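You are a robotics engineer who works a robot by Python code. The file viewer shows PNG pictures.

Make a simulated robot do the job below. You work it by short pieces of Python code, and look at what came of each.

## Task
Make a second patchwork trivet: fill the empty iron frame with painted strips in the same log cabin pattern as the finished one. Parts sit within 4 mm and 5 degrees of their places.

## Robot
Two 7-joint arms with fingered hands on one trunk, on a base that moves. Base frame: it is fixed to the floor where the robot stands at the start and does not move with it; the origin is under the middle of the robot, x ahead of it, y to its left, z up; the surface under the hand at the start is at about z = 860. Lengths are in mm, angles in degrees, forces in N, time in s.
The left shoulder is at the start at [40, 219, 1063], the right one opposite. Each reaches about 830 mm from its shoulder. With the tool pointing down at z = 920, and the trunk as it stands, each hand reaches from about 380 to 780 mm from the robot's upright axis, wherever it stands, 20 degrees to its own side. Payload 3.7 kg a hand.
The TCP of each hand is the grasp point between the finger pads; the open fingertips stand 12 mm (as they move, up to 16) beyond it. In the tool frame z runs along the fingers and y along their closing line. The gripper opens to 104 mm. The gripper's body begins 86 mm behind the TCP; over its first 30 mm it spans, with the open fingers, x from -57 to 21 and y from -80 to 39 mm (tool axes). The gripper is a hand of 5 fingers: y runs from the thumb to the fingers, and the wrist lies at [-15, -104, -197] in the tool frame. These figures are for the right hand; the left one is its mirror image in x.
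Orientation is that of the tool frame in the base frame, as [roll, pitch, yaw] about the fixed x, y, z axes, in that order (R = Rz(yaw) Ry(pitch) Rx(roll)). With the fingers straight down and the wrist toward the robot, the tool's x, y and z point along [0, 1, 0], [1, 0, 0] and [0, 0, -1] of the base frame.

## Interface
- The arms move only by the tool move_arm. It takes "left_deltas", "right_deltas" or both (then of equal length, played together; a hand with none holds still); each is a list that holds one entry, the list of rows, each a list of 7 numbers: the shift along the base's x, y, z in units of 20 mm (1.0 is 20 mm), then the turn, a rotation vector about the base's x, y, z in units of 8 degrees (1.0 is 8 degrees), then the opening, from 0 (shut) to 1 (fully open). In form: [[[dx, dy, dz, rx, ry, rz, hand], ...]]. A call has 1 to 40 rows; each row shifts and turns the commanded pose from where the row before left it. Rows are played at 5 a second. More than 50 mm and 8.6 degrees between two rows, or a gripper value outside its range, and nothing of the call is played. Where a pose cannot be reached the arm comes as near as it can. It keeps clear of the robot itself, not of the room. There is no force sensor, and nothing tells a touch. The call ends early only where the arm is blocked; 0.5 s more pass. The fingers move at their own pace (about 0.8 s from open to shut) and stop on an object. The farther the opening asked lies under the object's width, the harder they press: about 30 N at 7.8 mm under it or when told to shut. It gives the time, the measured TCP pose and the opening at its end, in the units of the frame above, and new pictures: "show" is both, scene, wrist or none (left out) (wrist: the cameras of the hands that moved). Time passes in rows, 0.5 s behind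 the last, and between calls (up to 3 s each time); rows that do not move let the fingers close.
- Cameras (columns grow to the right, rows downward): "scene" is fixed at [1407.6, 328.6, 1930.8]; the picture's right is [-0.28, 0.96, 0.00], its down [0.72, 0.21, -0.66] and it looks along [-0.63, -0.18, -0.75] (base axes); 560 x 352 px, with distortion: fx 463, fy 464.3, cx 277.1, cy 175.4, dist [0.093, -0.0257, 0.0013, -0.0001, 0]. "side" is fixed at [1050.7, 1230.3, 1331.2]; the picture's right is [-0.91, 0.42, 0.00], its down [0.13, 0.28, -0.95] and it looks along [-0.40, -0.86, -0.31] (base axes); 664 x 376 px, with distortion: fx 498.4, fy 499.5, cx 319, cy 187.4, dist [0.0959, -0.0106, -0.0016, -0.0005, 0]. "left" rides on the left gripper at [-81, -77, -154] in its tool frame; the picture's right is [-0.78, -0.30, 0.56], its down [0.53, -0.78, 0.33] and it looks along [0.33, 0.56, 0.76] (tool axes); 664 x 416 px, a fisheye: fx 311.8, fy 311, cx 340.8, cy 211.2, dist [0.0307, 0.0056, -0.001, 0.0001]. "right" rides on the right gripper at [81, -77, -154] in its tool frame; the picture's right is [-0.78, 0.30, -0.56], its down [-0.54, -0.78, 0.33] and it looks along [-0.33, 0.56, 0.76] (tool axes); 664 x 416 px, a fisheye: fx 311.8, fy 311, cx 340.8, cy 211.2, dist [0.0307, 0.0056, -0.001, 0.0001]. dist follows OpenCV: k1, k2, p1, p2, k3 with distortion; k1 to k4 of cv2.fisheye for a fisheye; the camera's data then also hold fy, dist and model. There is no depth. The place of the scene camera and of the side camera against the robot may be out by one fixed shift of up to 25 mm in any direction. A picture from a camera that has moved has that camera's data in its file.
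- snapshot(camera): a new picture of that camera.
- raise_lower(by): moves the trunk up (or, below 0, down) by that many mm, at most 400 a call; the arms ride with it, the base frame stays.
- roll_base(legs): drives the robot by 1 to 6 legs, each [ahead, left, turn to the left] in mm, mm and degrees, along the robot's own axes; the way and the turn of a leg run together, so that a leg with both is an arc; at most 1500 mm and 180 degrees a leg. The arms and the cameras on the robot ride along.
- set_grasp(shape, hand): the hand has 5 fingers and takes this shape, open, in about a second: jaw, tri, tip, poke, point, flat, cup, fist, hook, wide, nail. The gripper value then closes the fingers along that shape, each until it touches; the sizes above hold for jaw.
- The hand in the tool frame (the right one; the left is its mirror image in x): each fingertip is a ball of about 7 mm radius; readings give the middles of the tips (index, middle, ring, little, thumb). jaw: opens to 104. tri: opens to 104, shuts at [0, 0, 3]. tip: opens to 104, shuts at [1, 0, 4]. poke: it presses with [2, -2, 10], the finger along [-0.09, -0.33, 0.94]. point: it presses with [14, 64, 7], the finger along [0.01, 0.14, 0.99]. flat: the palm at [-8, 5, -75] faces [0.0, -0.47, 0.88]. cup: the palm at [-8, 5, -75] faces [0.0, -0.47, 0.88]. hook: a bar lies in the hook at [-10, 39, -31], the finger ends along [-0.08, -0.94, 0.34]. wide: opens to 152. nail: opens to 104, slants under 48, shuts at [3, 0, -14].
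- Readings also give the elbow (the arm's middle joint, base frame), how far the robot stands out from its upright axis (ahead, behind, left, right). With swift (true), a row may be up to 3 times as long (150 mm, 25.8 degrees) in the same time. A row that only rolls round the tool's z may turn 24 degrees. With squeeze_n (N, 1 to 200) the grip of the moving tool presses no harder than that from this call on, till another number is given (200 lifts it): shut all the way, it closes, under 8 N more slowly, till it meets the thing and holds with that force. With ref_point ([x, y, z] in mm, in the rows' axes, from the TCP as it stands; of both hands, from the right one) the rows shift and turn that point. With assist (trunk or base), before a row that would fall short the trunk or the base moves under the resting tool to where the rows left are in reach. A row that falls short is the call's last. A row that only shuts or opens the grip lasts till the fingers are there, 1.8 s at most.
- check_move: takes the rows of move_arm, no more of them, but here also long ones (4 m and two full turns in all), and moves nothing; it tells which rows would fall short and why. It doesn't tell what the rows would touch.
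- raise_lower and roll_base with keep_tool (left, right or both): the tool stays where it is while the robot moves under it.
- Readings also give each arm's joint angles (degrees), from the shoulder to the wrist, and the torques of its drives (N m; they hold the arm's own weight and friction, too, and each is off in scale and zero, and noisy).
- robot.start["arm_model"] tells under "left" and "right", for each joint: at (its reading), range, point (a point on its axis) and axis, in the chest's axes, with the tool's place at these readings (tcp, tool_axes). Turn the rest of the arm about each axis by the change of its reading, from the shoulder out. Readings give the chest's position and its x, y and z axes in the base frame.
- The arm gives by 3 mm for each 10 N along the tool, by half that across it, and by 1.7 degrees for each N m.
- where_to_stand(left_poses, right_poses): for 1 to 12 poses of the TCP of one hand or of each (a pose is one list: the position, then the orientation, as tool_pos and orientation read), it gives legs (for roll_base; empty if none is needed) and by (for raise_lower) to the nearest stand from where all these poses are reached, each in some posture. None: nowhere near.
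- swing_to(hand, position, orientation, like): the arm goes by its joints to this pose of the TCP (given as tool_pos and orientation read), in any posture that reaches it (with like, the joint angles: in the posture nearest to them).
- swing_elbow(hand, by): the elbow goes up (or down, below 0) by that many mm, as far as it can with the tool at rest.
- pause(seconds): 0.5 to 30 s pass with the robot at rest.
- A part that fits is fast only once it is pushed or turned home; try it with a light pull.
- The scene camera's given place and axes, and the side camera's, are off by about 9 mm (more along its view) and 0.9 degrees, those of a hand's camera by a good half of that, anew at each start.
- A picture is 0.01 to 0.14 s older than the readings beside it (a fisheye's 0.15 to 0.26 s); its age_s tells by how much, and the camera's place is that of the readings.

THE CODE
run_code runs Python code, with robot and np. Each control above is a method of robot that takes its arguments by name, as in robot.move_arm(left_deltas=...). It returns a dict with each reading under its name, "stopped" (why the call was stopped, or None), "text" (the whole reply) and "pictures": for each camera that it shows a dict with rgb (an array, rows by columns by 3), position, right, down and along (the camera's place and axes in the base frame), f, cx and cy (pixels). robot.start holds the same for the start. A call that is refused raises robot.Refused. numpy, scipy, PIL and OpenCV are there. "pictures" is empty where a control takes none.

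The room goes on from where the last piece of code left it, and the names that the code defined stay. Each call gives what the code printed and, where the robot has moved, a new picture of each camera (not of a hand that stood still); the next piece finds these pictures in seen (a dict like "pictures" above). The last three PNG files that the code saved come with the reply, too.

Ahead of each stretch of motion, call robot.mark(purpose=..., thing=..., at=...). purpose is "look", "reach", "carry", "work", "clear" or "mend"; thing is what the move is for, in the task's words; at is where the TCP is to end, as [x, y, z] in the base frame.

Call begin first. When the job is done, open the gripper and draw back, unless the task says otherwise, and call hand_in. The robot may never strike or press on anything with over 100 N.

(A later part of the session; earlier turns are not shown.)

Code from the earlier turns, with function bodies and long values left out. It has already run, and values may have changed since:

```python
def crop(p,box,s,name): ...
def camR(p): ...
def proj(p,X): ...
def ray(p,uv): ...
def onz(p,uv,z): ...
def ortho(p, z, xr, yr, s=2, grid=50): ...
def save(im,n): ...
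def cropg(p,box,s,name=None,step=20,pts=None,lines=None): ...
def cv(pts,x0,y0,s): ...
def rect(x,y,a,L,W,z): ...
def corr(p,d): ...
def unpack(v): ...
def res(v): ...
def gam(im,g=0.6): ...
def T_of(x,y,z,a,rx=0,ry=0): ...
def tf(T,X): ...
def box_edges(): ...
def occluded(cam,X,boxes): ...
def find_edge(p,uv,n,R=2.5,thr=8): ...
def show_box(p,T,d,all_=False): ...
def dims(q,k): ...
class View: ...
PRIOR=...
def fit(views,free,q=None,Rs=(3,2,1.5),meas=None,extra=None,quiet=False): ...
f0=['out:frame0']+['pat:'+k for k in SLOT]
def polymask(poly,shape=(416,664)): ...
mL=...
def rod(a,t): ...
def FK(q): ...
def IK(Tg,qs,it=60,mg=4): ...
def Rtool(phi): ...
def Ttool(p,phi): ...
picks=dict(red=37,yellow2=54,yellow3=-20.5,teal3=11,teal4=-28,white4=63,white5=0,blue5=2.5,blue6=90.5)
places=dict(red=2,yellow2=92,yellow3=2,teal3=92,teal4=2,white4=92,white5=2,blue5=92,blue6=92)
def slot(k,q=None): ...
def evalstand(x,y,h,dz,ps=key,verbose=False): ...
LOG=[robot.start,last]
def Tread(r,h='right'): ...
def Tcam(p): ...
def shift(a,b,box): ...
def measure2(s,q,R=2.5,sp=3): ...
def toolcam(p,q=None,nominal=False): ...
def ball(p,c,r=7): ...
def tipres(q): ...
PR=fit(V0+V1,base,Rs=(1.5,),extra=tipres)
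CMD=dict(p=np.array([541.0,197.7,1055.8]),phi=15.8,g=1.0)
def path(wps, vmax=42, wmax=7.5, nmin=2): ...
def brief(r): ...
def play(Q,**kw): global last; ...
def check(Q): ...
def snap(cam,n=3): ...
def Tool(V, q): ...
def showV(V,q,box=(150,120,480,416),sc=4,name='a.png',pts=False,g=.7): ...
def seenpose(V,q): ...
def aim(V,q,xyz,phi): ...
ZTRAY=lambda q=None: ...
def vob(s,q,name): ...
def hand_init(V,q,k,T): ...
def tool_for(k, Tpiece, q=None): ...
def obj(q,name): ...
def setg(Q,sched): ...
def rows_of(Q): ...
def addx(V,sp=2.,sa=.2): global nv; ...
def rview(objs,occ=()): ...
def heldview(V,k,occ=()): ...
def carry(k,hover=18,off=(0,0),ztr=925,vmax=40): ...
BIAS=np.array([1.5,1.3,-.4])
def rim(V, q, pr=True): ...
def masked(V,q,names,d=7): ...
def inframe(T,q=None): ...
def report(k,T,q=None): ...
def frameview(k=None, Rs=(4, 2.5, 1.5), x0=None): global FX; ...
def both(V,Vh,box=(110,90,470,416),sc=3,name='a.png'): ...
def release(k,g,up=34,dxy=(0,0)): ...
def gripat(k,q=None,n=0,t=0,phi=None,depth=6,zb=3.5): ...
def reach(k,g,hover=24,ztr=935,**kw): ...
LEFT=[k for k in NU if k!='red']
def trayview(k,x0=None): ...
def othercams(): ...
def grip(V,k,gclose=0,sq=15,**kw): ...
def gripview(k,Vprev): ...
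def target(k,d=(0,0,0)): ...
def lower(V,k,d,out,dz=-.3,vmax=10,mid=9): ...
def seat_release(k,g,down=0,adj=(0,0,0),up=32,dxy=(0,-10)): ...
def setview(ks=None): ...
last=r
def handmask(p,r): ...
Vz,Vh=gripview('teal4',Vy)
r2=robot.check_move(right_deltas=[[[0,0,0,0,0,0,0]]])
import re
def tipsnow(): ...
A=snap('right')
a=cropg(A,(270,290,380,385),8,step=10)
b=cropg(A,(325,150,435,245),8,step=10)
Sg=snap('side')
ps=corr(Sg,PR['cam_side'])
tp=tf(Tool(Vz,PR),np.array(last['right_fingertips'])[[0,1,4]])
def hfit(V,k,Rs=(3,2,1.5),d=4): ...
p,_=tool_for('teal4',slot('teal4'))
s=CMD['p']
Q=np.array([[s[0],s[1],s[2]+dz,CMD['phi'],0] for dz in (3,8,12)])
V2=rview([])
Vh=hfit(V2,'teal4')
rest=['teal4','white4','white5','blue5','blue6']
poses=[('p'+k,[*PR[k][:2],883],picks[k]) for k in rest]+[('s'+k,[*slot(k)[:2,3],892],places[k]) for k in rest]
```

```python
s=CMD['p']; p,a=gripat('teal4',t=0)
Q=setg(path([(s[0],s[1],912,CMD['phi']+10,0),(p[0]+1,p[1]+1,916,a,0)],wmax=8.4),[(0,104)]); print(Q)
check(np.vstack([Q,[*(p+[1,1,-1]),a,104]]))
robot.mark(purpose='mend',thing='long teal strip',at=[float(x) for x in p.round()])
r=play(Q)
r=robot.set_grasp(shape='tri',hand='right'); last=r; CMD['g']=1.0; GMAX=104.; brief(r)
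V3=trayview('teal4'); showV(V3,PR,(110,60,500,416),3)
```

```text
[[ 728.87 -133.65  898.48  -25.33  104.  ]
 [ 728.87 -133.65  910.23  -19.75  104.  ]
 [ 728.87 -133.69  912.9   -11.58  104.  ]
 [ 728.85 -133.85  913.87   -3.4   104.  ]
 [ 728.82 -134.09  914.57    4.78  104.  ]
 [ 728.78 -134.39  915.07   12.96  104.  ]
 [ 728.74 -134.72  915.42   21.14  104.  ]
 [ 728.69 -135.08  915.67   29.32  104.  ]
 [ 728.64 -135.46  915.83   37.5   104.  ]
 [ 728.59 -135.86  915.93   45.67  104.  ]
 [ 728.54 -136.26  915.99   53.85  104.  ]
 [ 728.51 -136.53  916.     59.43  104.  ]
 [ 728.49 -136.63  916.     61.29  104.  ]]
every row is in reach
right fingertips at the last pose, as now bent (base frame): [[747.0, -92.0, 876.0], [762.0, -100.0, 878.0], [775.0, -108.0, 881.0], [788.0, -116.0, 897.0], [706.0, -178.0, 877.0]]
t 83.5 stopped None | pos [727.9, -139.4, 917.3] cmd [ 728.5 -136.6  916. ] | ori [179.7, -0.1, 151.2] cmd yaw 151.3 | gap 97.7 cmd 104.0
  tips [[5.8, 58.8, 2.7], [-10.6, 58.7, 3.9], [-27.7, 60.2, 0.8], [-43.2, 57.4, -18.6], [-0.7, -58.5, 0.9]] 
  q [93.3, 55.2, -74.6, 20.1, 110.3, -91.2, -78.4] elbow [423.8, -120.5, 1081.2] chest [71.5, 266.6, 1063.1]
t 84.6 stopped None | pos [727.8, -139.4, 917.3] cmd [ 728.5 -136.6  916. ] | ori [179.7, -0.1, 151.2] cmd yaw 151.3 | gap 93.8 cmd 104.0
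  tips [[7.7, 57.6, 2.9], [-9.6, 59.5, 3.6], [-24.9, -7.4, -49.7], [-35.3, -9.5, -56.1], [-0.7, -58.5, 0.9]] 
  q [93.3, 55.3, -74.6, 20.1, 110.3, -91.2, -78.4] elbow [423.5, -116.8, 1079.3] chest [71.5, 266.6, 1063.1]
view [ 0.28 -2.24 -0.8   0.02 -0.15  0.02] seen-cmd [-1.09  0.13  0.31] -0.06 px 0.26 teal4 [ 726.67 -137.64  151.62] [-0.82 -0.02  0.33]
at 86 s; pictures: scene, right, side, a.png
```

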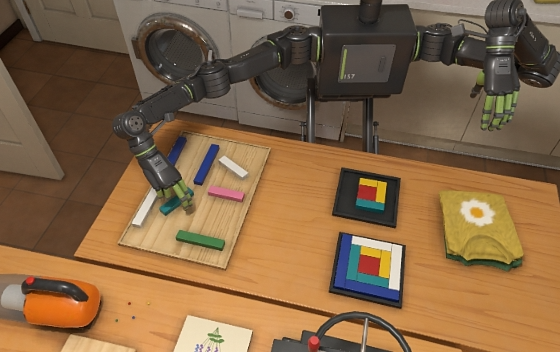

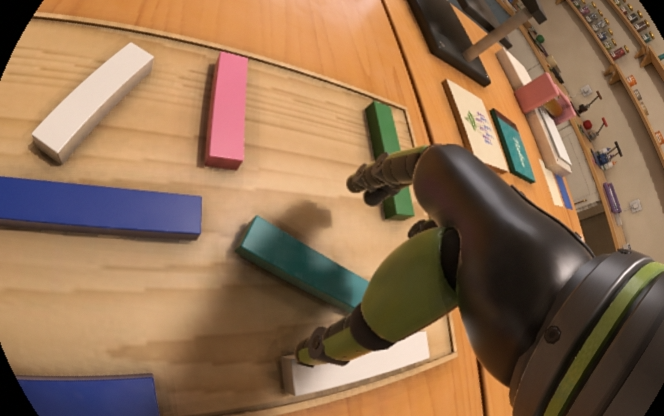

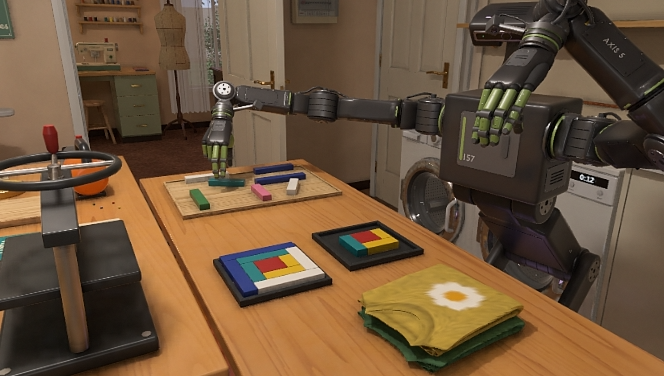

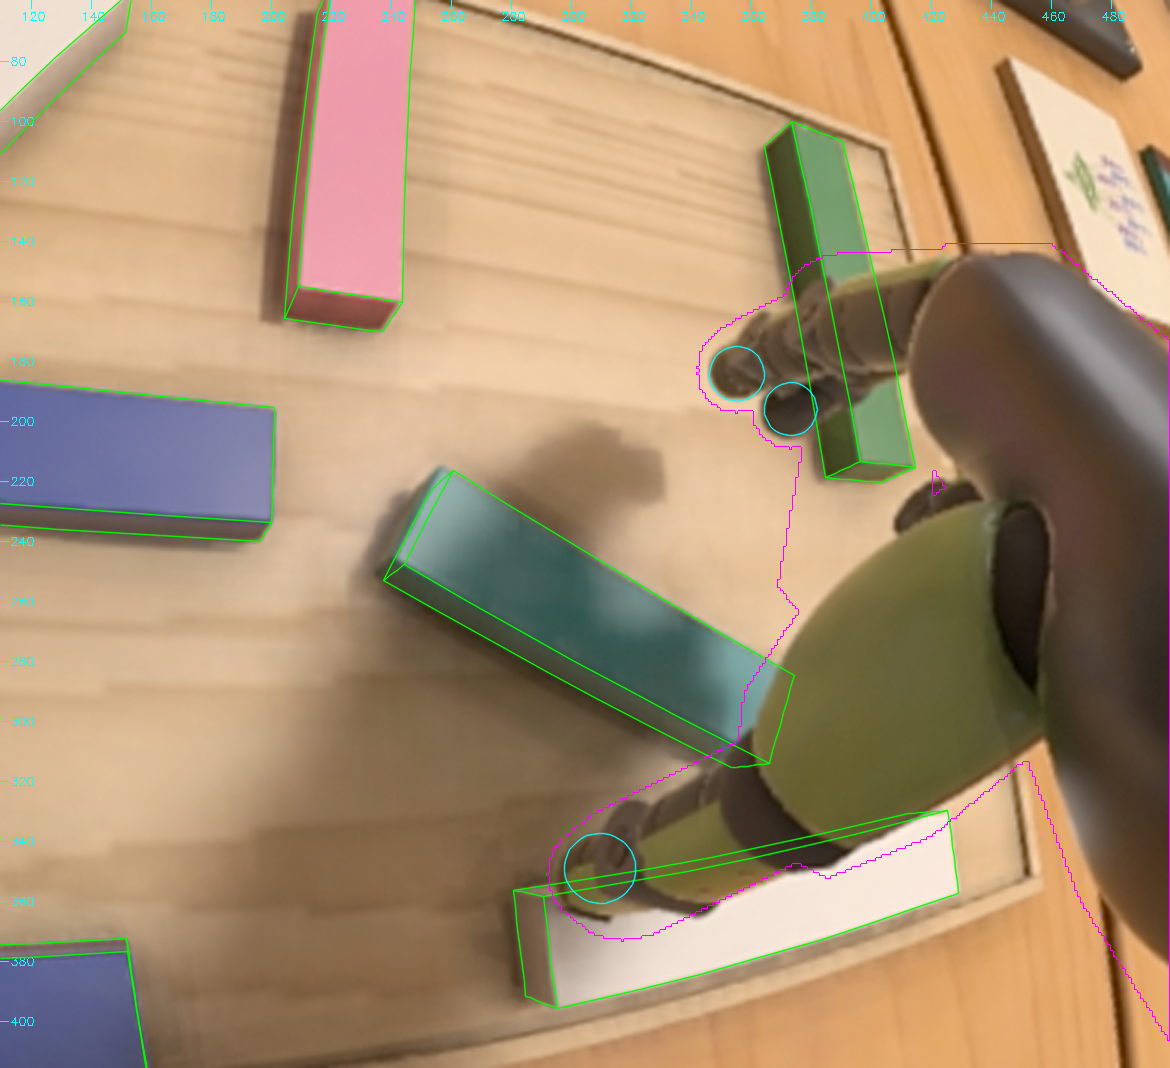

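```python
PR['teal4'][:2]+=2.2*np.array([-.877,.48])
q=fit([V3],['teal4'],Rs=(1.5,1.2)); PR.update(q); showV(V3,PR,(215,195,335,295),8,'b.png',pts=True)
def grip(V,k,gopen=None,gclose=0,sq=15,**kw):
    p,a=gripat(k,**kw); tg=aim(V,PR,p,a); g=gopen or CMD['g']*GMAX
    assert np.linalg.norm(np.array(tg[:2])-CMD['p'][:2])<7 and abs(tg[3]-CMD['phi'])<4,tg
    Q=setg(path([(tg[0],tg[1],CMD['p'][2]-9,tg[3],0),(*tg,0)],vmax=11 if gopen else 14),[(0,g)])
    Q=np.vstack([Q,[*tg,g],[*tg,gclose]]); print(Q); return play(Q,squeeze_n=sq)
r=grip(V3,'teal4',gopen=42,sq=14,depth=6.2,zb=3.5)
V4,Vh=gripview('teal4',V3); both(V4,Vh,(220,150,450,380),5)
```

```text
teal4 [ 724.43 -136.4   151.61] +- [0.13 0.11 0.2 ]
median px [('right', 486, 0.26)]
[[ 727.56 -136.6   914.17   61.41   42.  ]
 [ 725.6  -136.54  908.35   61.66   42.  ]
 [ 725.52 -136.54  899.3    61.67   42.  ]
 [ 725.52 -136.54  890.25   61.67   42.  ]
 [ 725.52 -136.54  884.07   61.67   42.  ]
 [ 725.52 -136.54  882.02   61.67   42.  ]
 [ 725.52 -136.54  882.02   61.67   42.  ]
 [ 725.52 -136.54  882.02   61.67    0.  ]]
t 91.7 stopped None | pos [725.5, -139.1, 882.1] cmd [ 725.5 -136.5  882. ] | ori [-179.8, 0.2, 151.7] cmd yaw 151.7 | gap 19.1 cmd 0.0
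  tips [[8.2, 15.4, 4.3], [-9.4, 15.9, 3.0], [-25.6, -7.2, -61.2], [-36.0, -7.6, -67.2], [-0.5, -20.3, 2.2]] 
  q [87.0, 58.5, -72.7, 26.8, 112.1, -87.2, -77.8] elbow [416.2, -134.3, 1060.8] chest [71.5, 266.6, 1063.1]
view [-1.23 -2.73 -0.89  0.13 -0.17  0.05] seen-cmd [-1.87  0.1   0.68] 0.08 px 0.25
expected [-0.67 -0.39  2.34 -0.14 -0.24  0.02]
hand_teal4 [-1.11 -2.14  2.4   0.35 -0.09  2.29] +- [0.17 0.67 0.69 0.65 1.47 0.66]
median px [('right', 19, 0.22)]
at 92 s; pictures: scene, right, side, b.png, a.png
```

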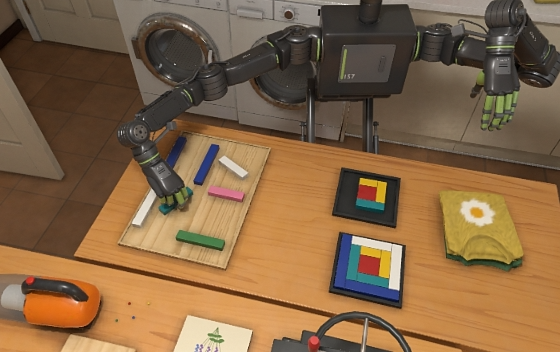

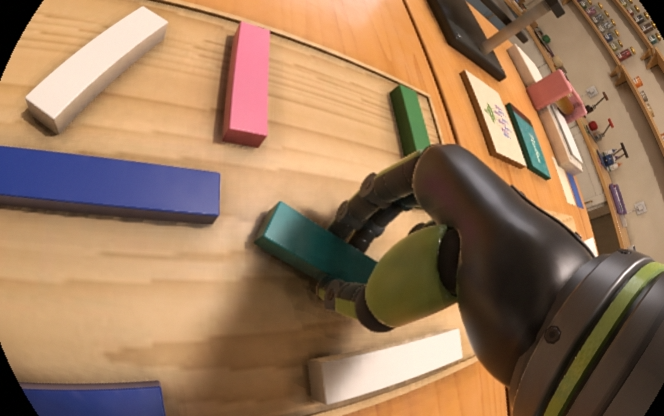

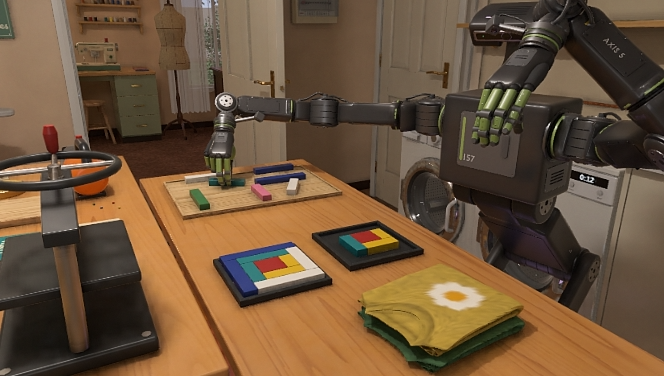

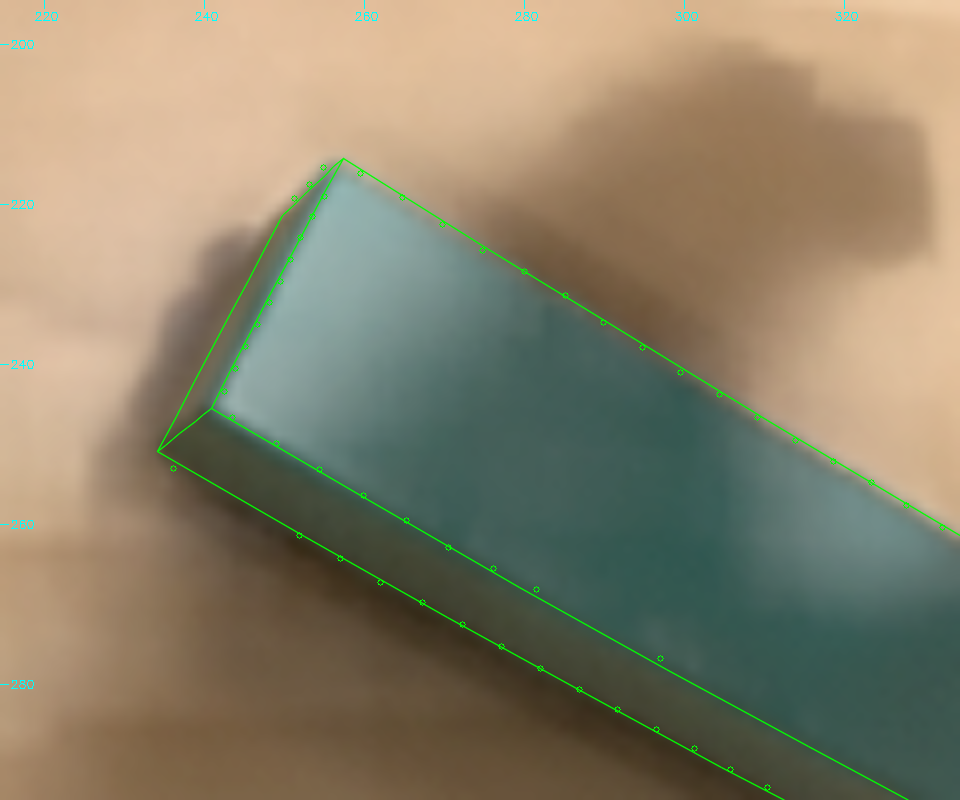

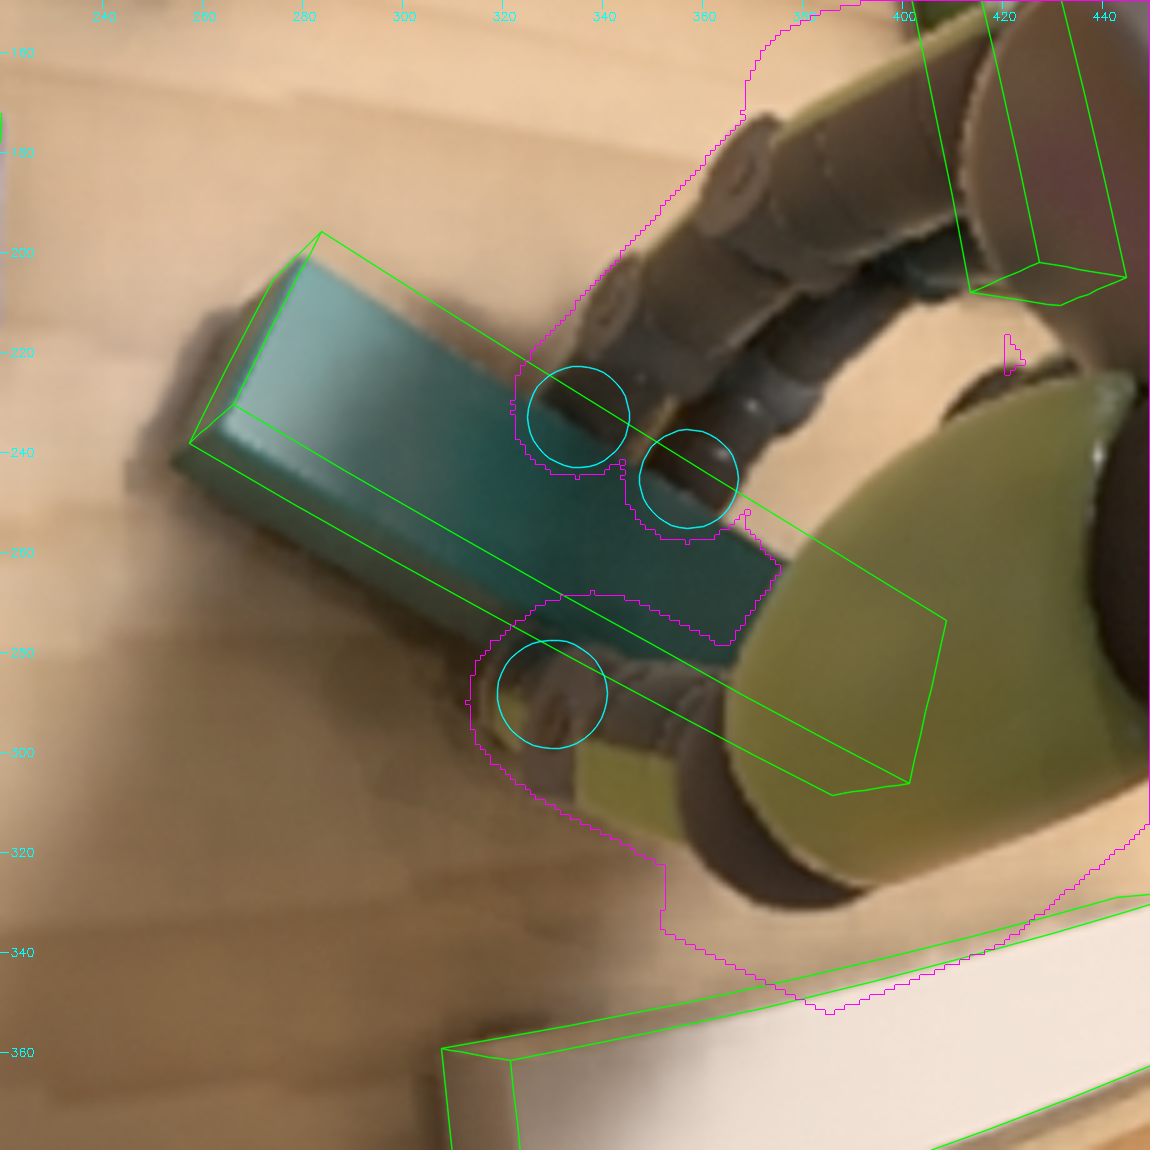

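```python
def hand_from_tips(k,r=None):
    tp=np.array((r or last)['right_fingertips']); y=-((tp[0,1]+tp[1,1])/2+tp[4,1])/2
    PR['hand_'+k][1]=y; m,s=PRIOR['hand_'+k]; m[1]=y; s[:]=[2,1.5,.5,2,1.5,.6]
    PR['hand_'+k][[0,2,3,4,5]]=m[[0,2,3,4,5]]
hand_from_tips('teal4'); Vh=hfit(V4,'teal4',Rs=(2.5,1.5,1.5)); showV(Vh,PR,(240,180,410,330),6,pts=True)
print(Vh.ob(PR,'hand:teal4')[0])
```

```text
hand_teal4 [-0.29  1.73  1.95  0.96  3.03 -0.33] +- [0.13 0.29 0.46 0.36 0.67 0.47]
median px [('right', 43, 0.34)]
[[  -0.89   -0.46    0.03  723.09]
 [   0.46   -0.89    0.05 -138.09]
 [   0.01    0.06    1.    884.65]
 [   0.      0.      0.      1.  ]]
at 92 s; pictures: a.png
```

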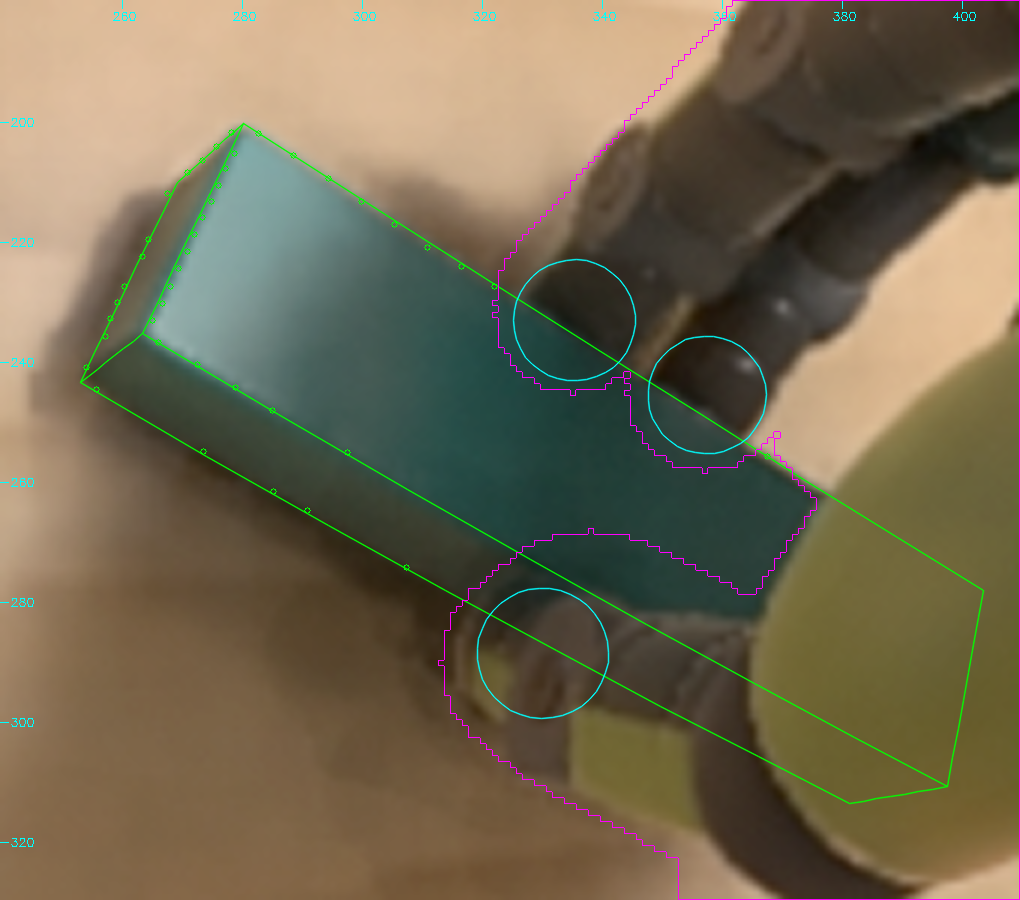

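```python
p,_=tool_for('teal4',slot('teal4'))
robot.mark(purpose='carry',thing='long teal strip',at=[float(x) for x in p.round()])
s=CMD['p']; Q=np.array([[s[0]-dx*.3,s[1]+dx,s[2]+dz,CMD['phi'],0] for dz,dx in ((4,0),(13,0),(21,2),(25,5))]); r=play(Q)
h0=PR['hand_teal4'].copy(); PRIOR['hand_teal4'][1][:]=[2,1.5,1,2,4,1.5]
V5=rview([]); PR[V5.extra]=PR[V4.extra].copy(); Vh=hfit(V5,'teal4'); showV(Vh,PR,(240,180,410,330),6,pts=True); print(PR['hand_teal4']-h0)
```

```text
t 93.6 stopped None | pos [724.7, -133.9, 906.5] cmd [ 724.  -131.5  907. ] | ori [-179.8, 0.2, 151.7] cmd yaw 151.7 | gap 18.9 cmd 0.0
  tips [[8.2, 15.4, 4.3], [-8.5, 16.6, 4.2], [-24.8, -4.1, -66.1], [-36.8, -5.0, -70.5], [-0.5, -20.3, 2.2]] 
  q [91.7, 59.3, -78.0, 29.2, 114.3, -87.8, -75.2] elbow [408.0, -134.0, 1073.1] chest [71.5, 266.6, 1063.2]
hand_teal4 [-0.58  1.84  1.49  1.12  4.05 -2.21] +- [0.17 0.44 0.79 0.3  0.72 0.43]
median px [('right', 48, 0.18)]
[-0.29  0.11 -0.46  0.17  1.03 -1.89]
at 94 s; pictures: scene, right, side, a.png
```

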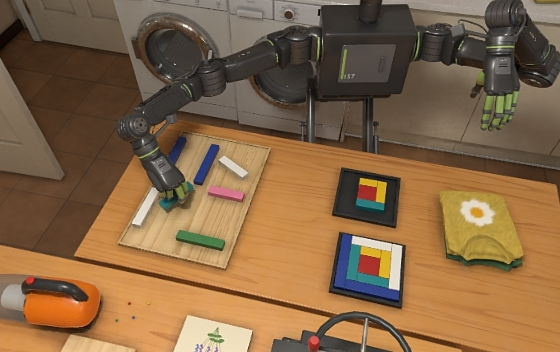

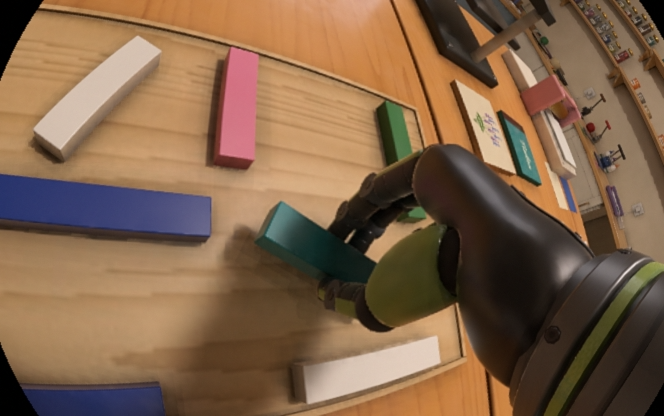

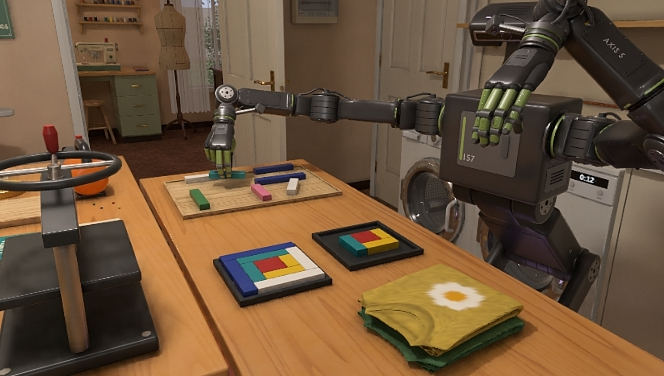

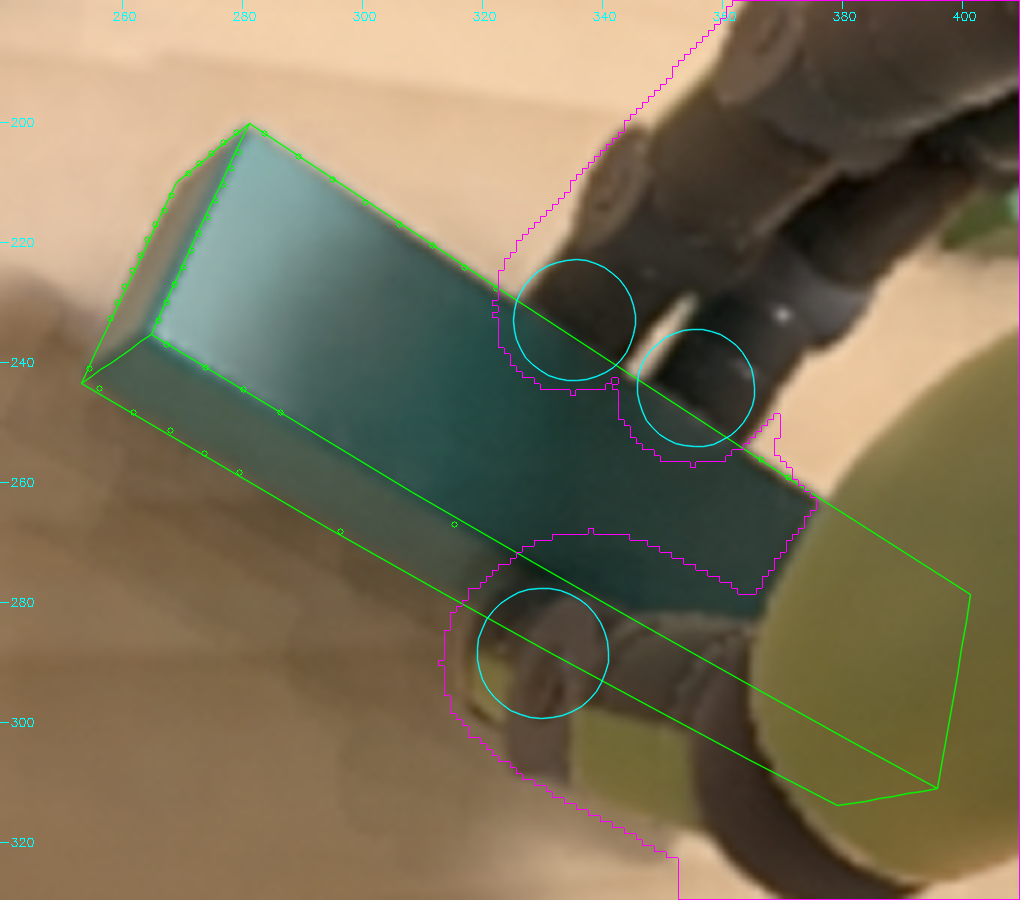

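```python
LEFT.remove('teal4')
def carry2(k,hover=24,off=(0,0),ztr=925,vmax=44):
    p,phi=tool_for(k,slot(k)); g=CMD['g']*GMAX; s=CMD['p']; e=p+[off[0],off[1],hover]+BIAS
    d=e-s; d[2]=0; L=np.linalg.norm(d); u=d/L; a0=CMD['phi']
    Q=path([(*(s+u*50)[:2],ztr-5,a0+(phi-a0)*.1,g),(*(s+d/2)[:2],ztr,a0+(phi-a0)*.5,g),(*(e-u*45)[:2],max(ztr-6,e[2]+4),a0+(phi-a0)*.93,g),(*e,phi,g)],vmax=vmax)
    return setg(Q,[]),p
Q,p=carry2('teal4',hover=24,off=(0,-4),ztr=922); check(Q)
r=play(Q); h0=PR['hand_teal4'].copy()
V6,Vh=frameview('teal4',Rs=(4,2.5,1.5),x0=np.zeros(6)); both(V6,Vh,(110,60,520,416)); print(PR['hand_teal4']-h0)
Sg=snap('side'); ps=corr(Sg,PR['cam_side']); ps['rgb']=gam(ps['rgb'],.7); cropg(ps,(305,190,400,260),10,'b.png',lines=show_box(ps,*Vh.ob(PR,'hand:teal4')),step=10)
```

```text
every row is in reach
right fingertips at the last pose, as now bent (base frame): [[549.0, 353.0, 901.0], [566.0, 354.0, 901.0], [582.0, 334.0, 971.0], [594.0, 333.0, 976.0], [557.0, 318.0, 902.0]]
t 97.5 stopped None | pos [555.8, 337.6, 904.2] cmd [557.  338.9 904.4] | ori [179.9, -0.1, -179.4] cmd yaw 180.5 | gap 18.8 cmd 0.0
  tips [[8.2, 15.4, 4.3], [-8.5, 16.6, 4.2], [-24.8, -4.1, -66.1], [-36.8, -5.0, -70.5], [-0.5, -20.3, 2.2]] 
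  q [89.4, 39.0, -82.1, 96.1, 102.4, -62.2, -20.0] elbow [466.7, -37.5, 1062.6] chest [70.3, 269.0, 1064.8]
view [ 0.43 -0.26 -1.29  0.16 -0.12  0.01] seen-cmd [-2.22 -0.63  0.24] 0.26 px 0.24
hand_teal4 [-0.82  2.24  1.76  0.36  2.   -1.01] +- [0.17 0.46 0.78 0.33 0.87 0.46]
median px [('right', 51, 0.28)]
  teal4    off dx dy dz dyaw rx ry [-0.57 -3.72 24.1  -0.5   1.86 -1.32]
[-0.24  0.4   0.27 -0.76 -2.06  1.2 ]
at 98 s; pictures: scene, right, side, a.png, b.png
```

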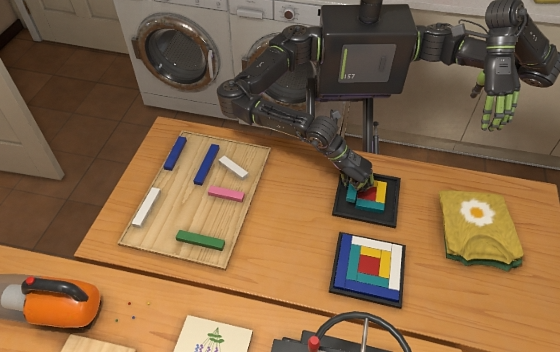

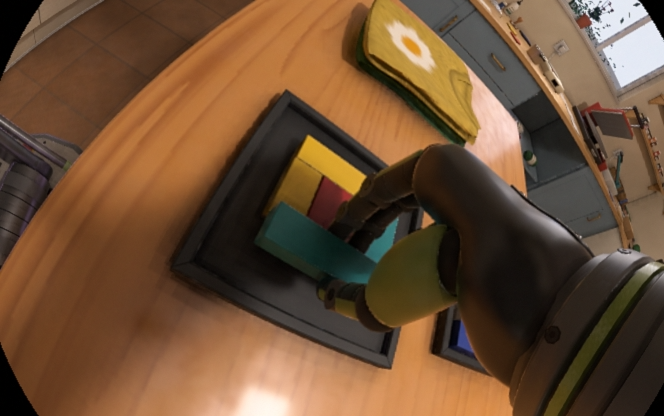

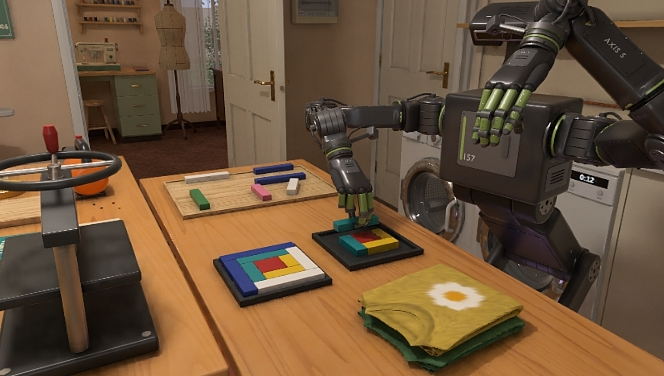

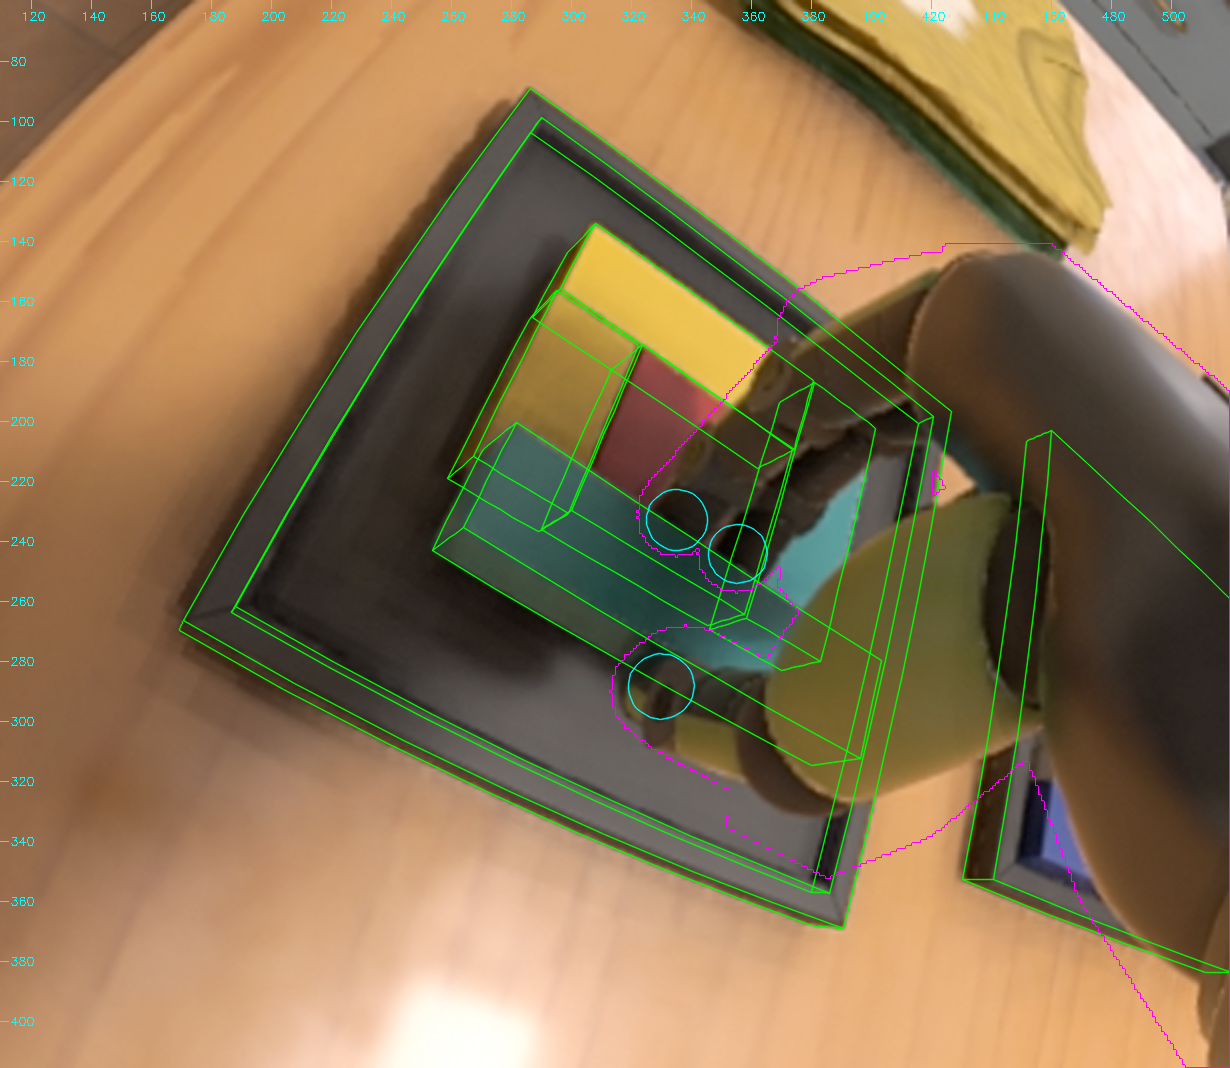

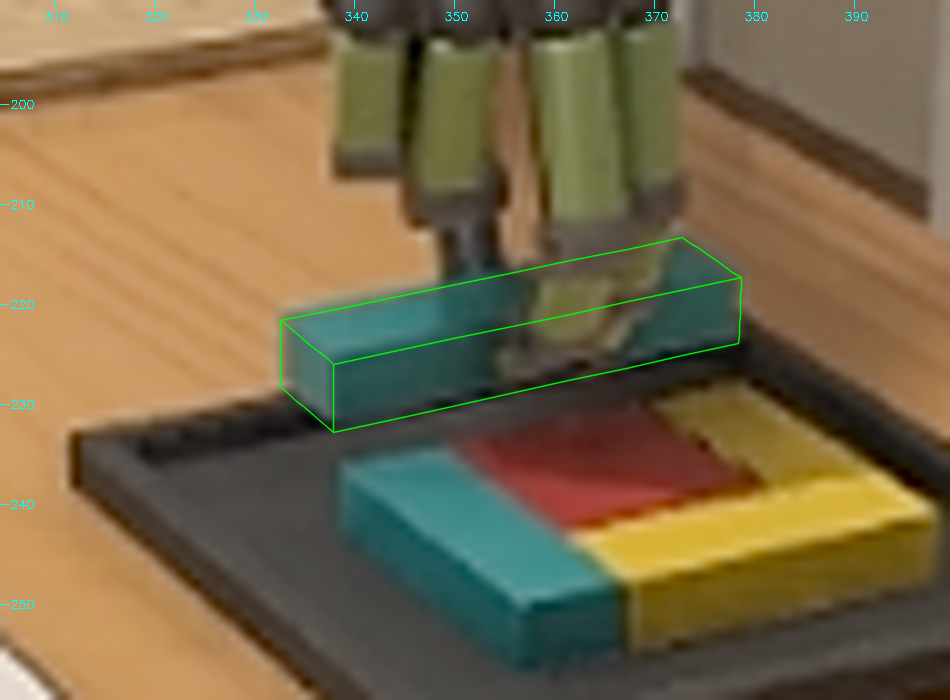

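```python
def lower2(V,k,d,out,zf,z1=None):
    p,phi=tool_for(k,target(k,d)); tg=aim(V,PR,p+[0,0,zf],phi); o=np.array([out[0],out[1],0.]); t3=np.array(tg[:3]); s=CMD['p']
    assert np.linalg.norm(t3[:2]-s[:2])<9 and abs(tg[3]-CMD['phi'])<4,tg
    a=t3+o+[0,0,1.0]; g=CMD['g']*GMAX
    Q=np.array([[*(s+(a-s)*np.array([.7,.7,.3])),tg[3],g],[*(s+(a-s)*np.array([1,1,.75])),tg[3],g],[*a,tg[3],g],[*(t3+o*.45+[0,0,.4]),tg[3],g],[*t3,tg[3],g]])
    print(Q); return play(Q)
PR['hand_teal4'][:4]=[-.6,2.0,1.9,.7]
r=lower2(V6,'teal4',(-.3,-.2,0),(0,-3.3),11.3)
V7,Vh=frameview('teal4',Rs=(3,2,1.5)); both(V7,Vh,(200,110,450,360),4)
Sg=snap('side'); ps=corr(Sg,PR['cam_side']); ps['rgb']=gam(ps['rgb'],.7); cropg(ps,(305,190,400,260),10,'b.png',step=10)
```

```text
[[557.26 338.9  900.84  90.68   0.  ]
 [557.37 338.89 895.46  90.68   0.  ]
 [557.37 338.89 892.47  90.68   0.  ]
 [557.37 340.7  891.87  90.68   0.  ]
 [557.37 342.19 891.47  90.68   0.  ]]
t 98.8 stopped None | pos [557.9, 340.5, 892.5] cmd [557.4 342.2 891.5] | ori [179.8, -0.1, -179.4] cmd yaw 180.7 | gap 17.6 cmd 0.0
  tips [[9.2, 14.3, 4.8], [-7.7, 15.2, 3.8], [-24.8, -4.1, -66.1], [-36.8, -5.0, -70.5], [-0.2, -20.0, 2.6]] 
  q [89.1, 38.7, -84.0, 95.6, 102.3, -60.3, -20.8] elbow [469.4, -38.9, 1061.4] chest [70.2, 268.8, 1064.8]
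view [-0.86  1.44 -1.32  0.01 -0.18 -0.05] seen-cmd [-0.84 -4.29  1.09] 0.03 px 0.29
hand_teal4 [-0.66  2.65  2.35  1.37  1.08 -1.85] +- [0.15 0.38 0.69 0.33 0.64 0.47]
median px [('right', 51, 0.22)]
  teal4    off dx dy dz dyaw rx ry [ 1.03 -4.54 12.6   0.44  1.07 -2.21]
at 99 s; pictures: scene, right, side, a.png, b.png
```

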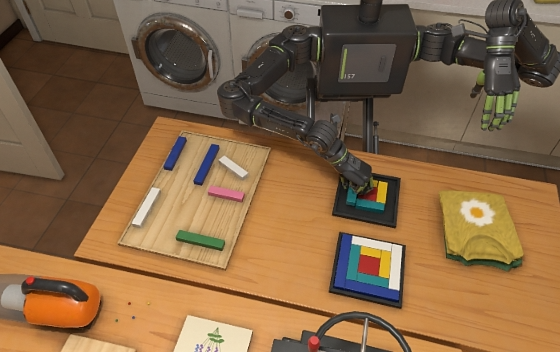

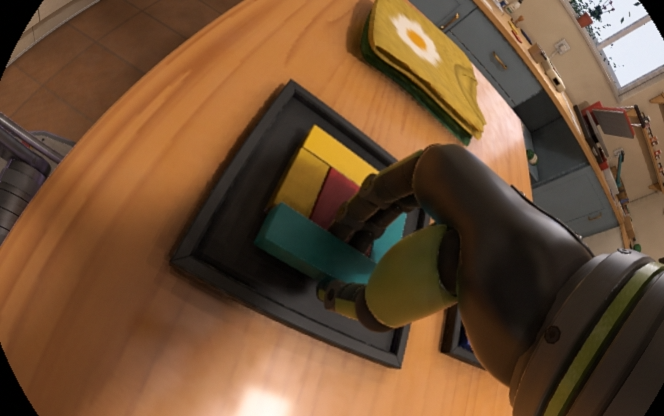

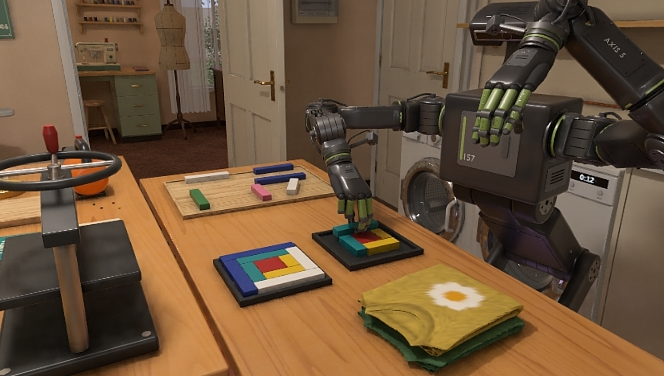

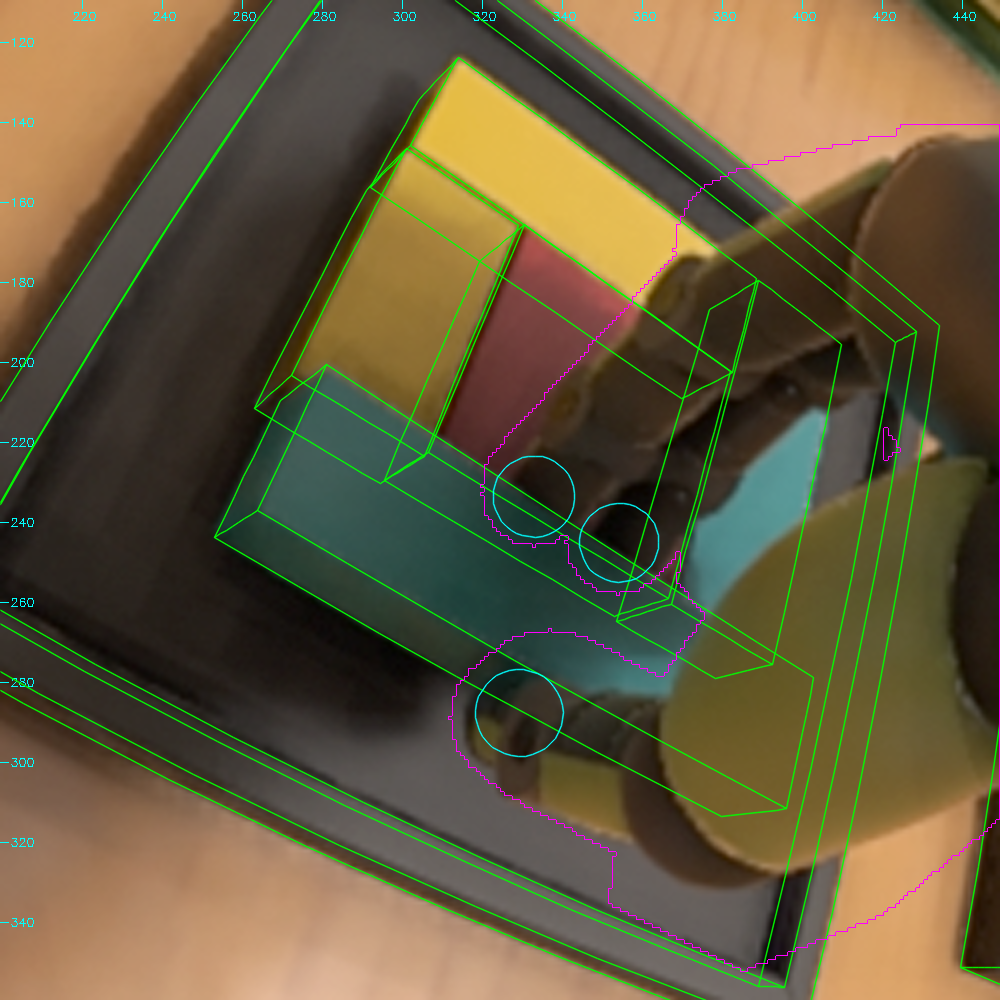

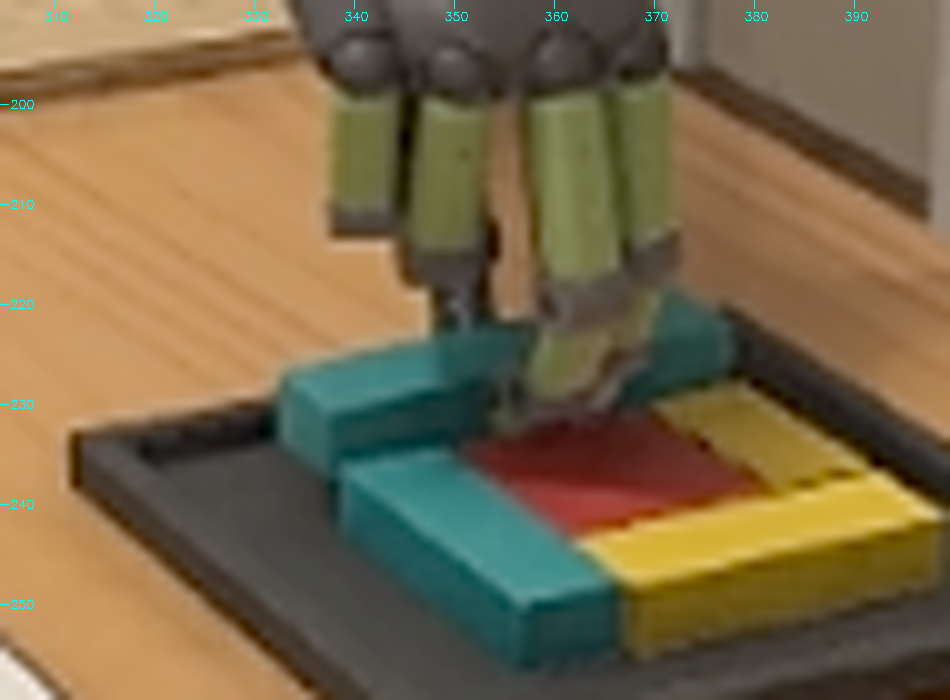

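```python
print([l['right_joint torques'] for l in LOG[-3:]]); print([l['right_joint angles'] for l in LOG[-2:]])
for l in LOG[-2:]:
    Cx=np.eye(4); Cx[:3,:3]=np.array(l['chest axes']).T; Cx[:3,3]=l['chest position']; print((Cx@FK(np.array(l['right_joint angles']))[0])[:3,3],l['right_tool_pos'])
for x0 in (np.zeros(6),PR[V6.extra],np.array([0,-2,0,0,0,0.])):
    q=dict(PR); q[V7.extra]=x0.copy(); q=fit([V7],[V7.extra],q=q,Rs=(4,2.5,1.5),quiet=True); print(q[V7.extra],seenpose(V7,q)[0]-V7.cmd['p'],np.median(np.abs(V7.res(q,True))).round(2))
both(V7,Vh,(140,50,480,400),3.5 if False else 3,'a.png')
L=snap('left'); W=View('left',L,['out:frame','out:frame0']+f0[1:],mL); addx(W); q=fit([W],[W.extra],Rs=(4,2.5,1.5),quiet=True); pl=W.camera(q); pl['rgb']=gam(pl['rgb'],.7)
Th=Vh.ob(PR,'hand:teal4'); Ls=show_box(pl,*Th)+show_box(pl,*obj(PR,'set:yellow2'))
save(np.hstack([cropg(pl,(560,120,660,230),7,step=10),cropg(pl,(560,120,660,230),7,lines=Ls,step=10)]),'b.png')
Cg=snap('scene'); pc=corr(Cg,PR['cam_scene']); pc['rgb']=gam(pc['rgb'],.7)
save(np.hstack([cropg(pc,(335,165,400,225),10,step=10),cropg(pc,(335,165,400,225),10,lines=show_box(pc,*Th)+show_box(pc,*obj(PR,'set:teal3')),step=10)]),'c.png')
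```

```text
[[9.98, -0.87, 3.96, 1.12, 1.38, 0.2, -0.07], [11.68, -0.41, 6.73, 0.21, 0.61, 0.58, -0.12], [10.9, -1.89, 5.92, -0.17, 0.61, 0.57, -0.08]]
[[89.4, 39.0, -82.1, 96.1, 102.4, -62.2, -20.0], [89.1, 38.7, -84.0, 95.6, 102.3, -60.3, -20.8]]
[555.13 338.81 905.6 ] [555.8, 337.6, 904.2]
[556.98 340.72 893.  ] [557.9, 340.5, 892.5]
[-1.17  2.63 -1.49  0.26 -0.13 -0.13] [-0.71 -4.64  0.96] 0.26
[-1.16  2.59 -1.49  0.25 -0.13 -0.13] [-0.72 -4.63  0.97] 0.26
[-0.16 -0.11 -0.34  0.6   0.04  0.2 ] [-1.31 -0.47  1.98] 0.29
at 99 s; pictures: a.png, b.png, c.png
```

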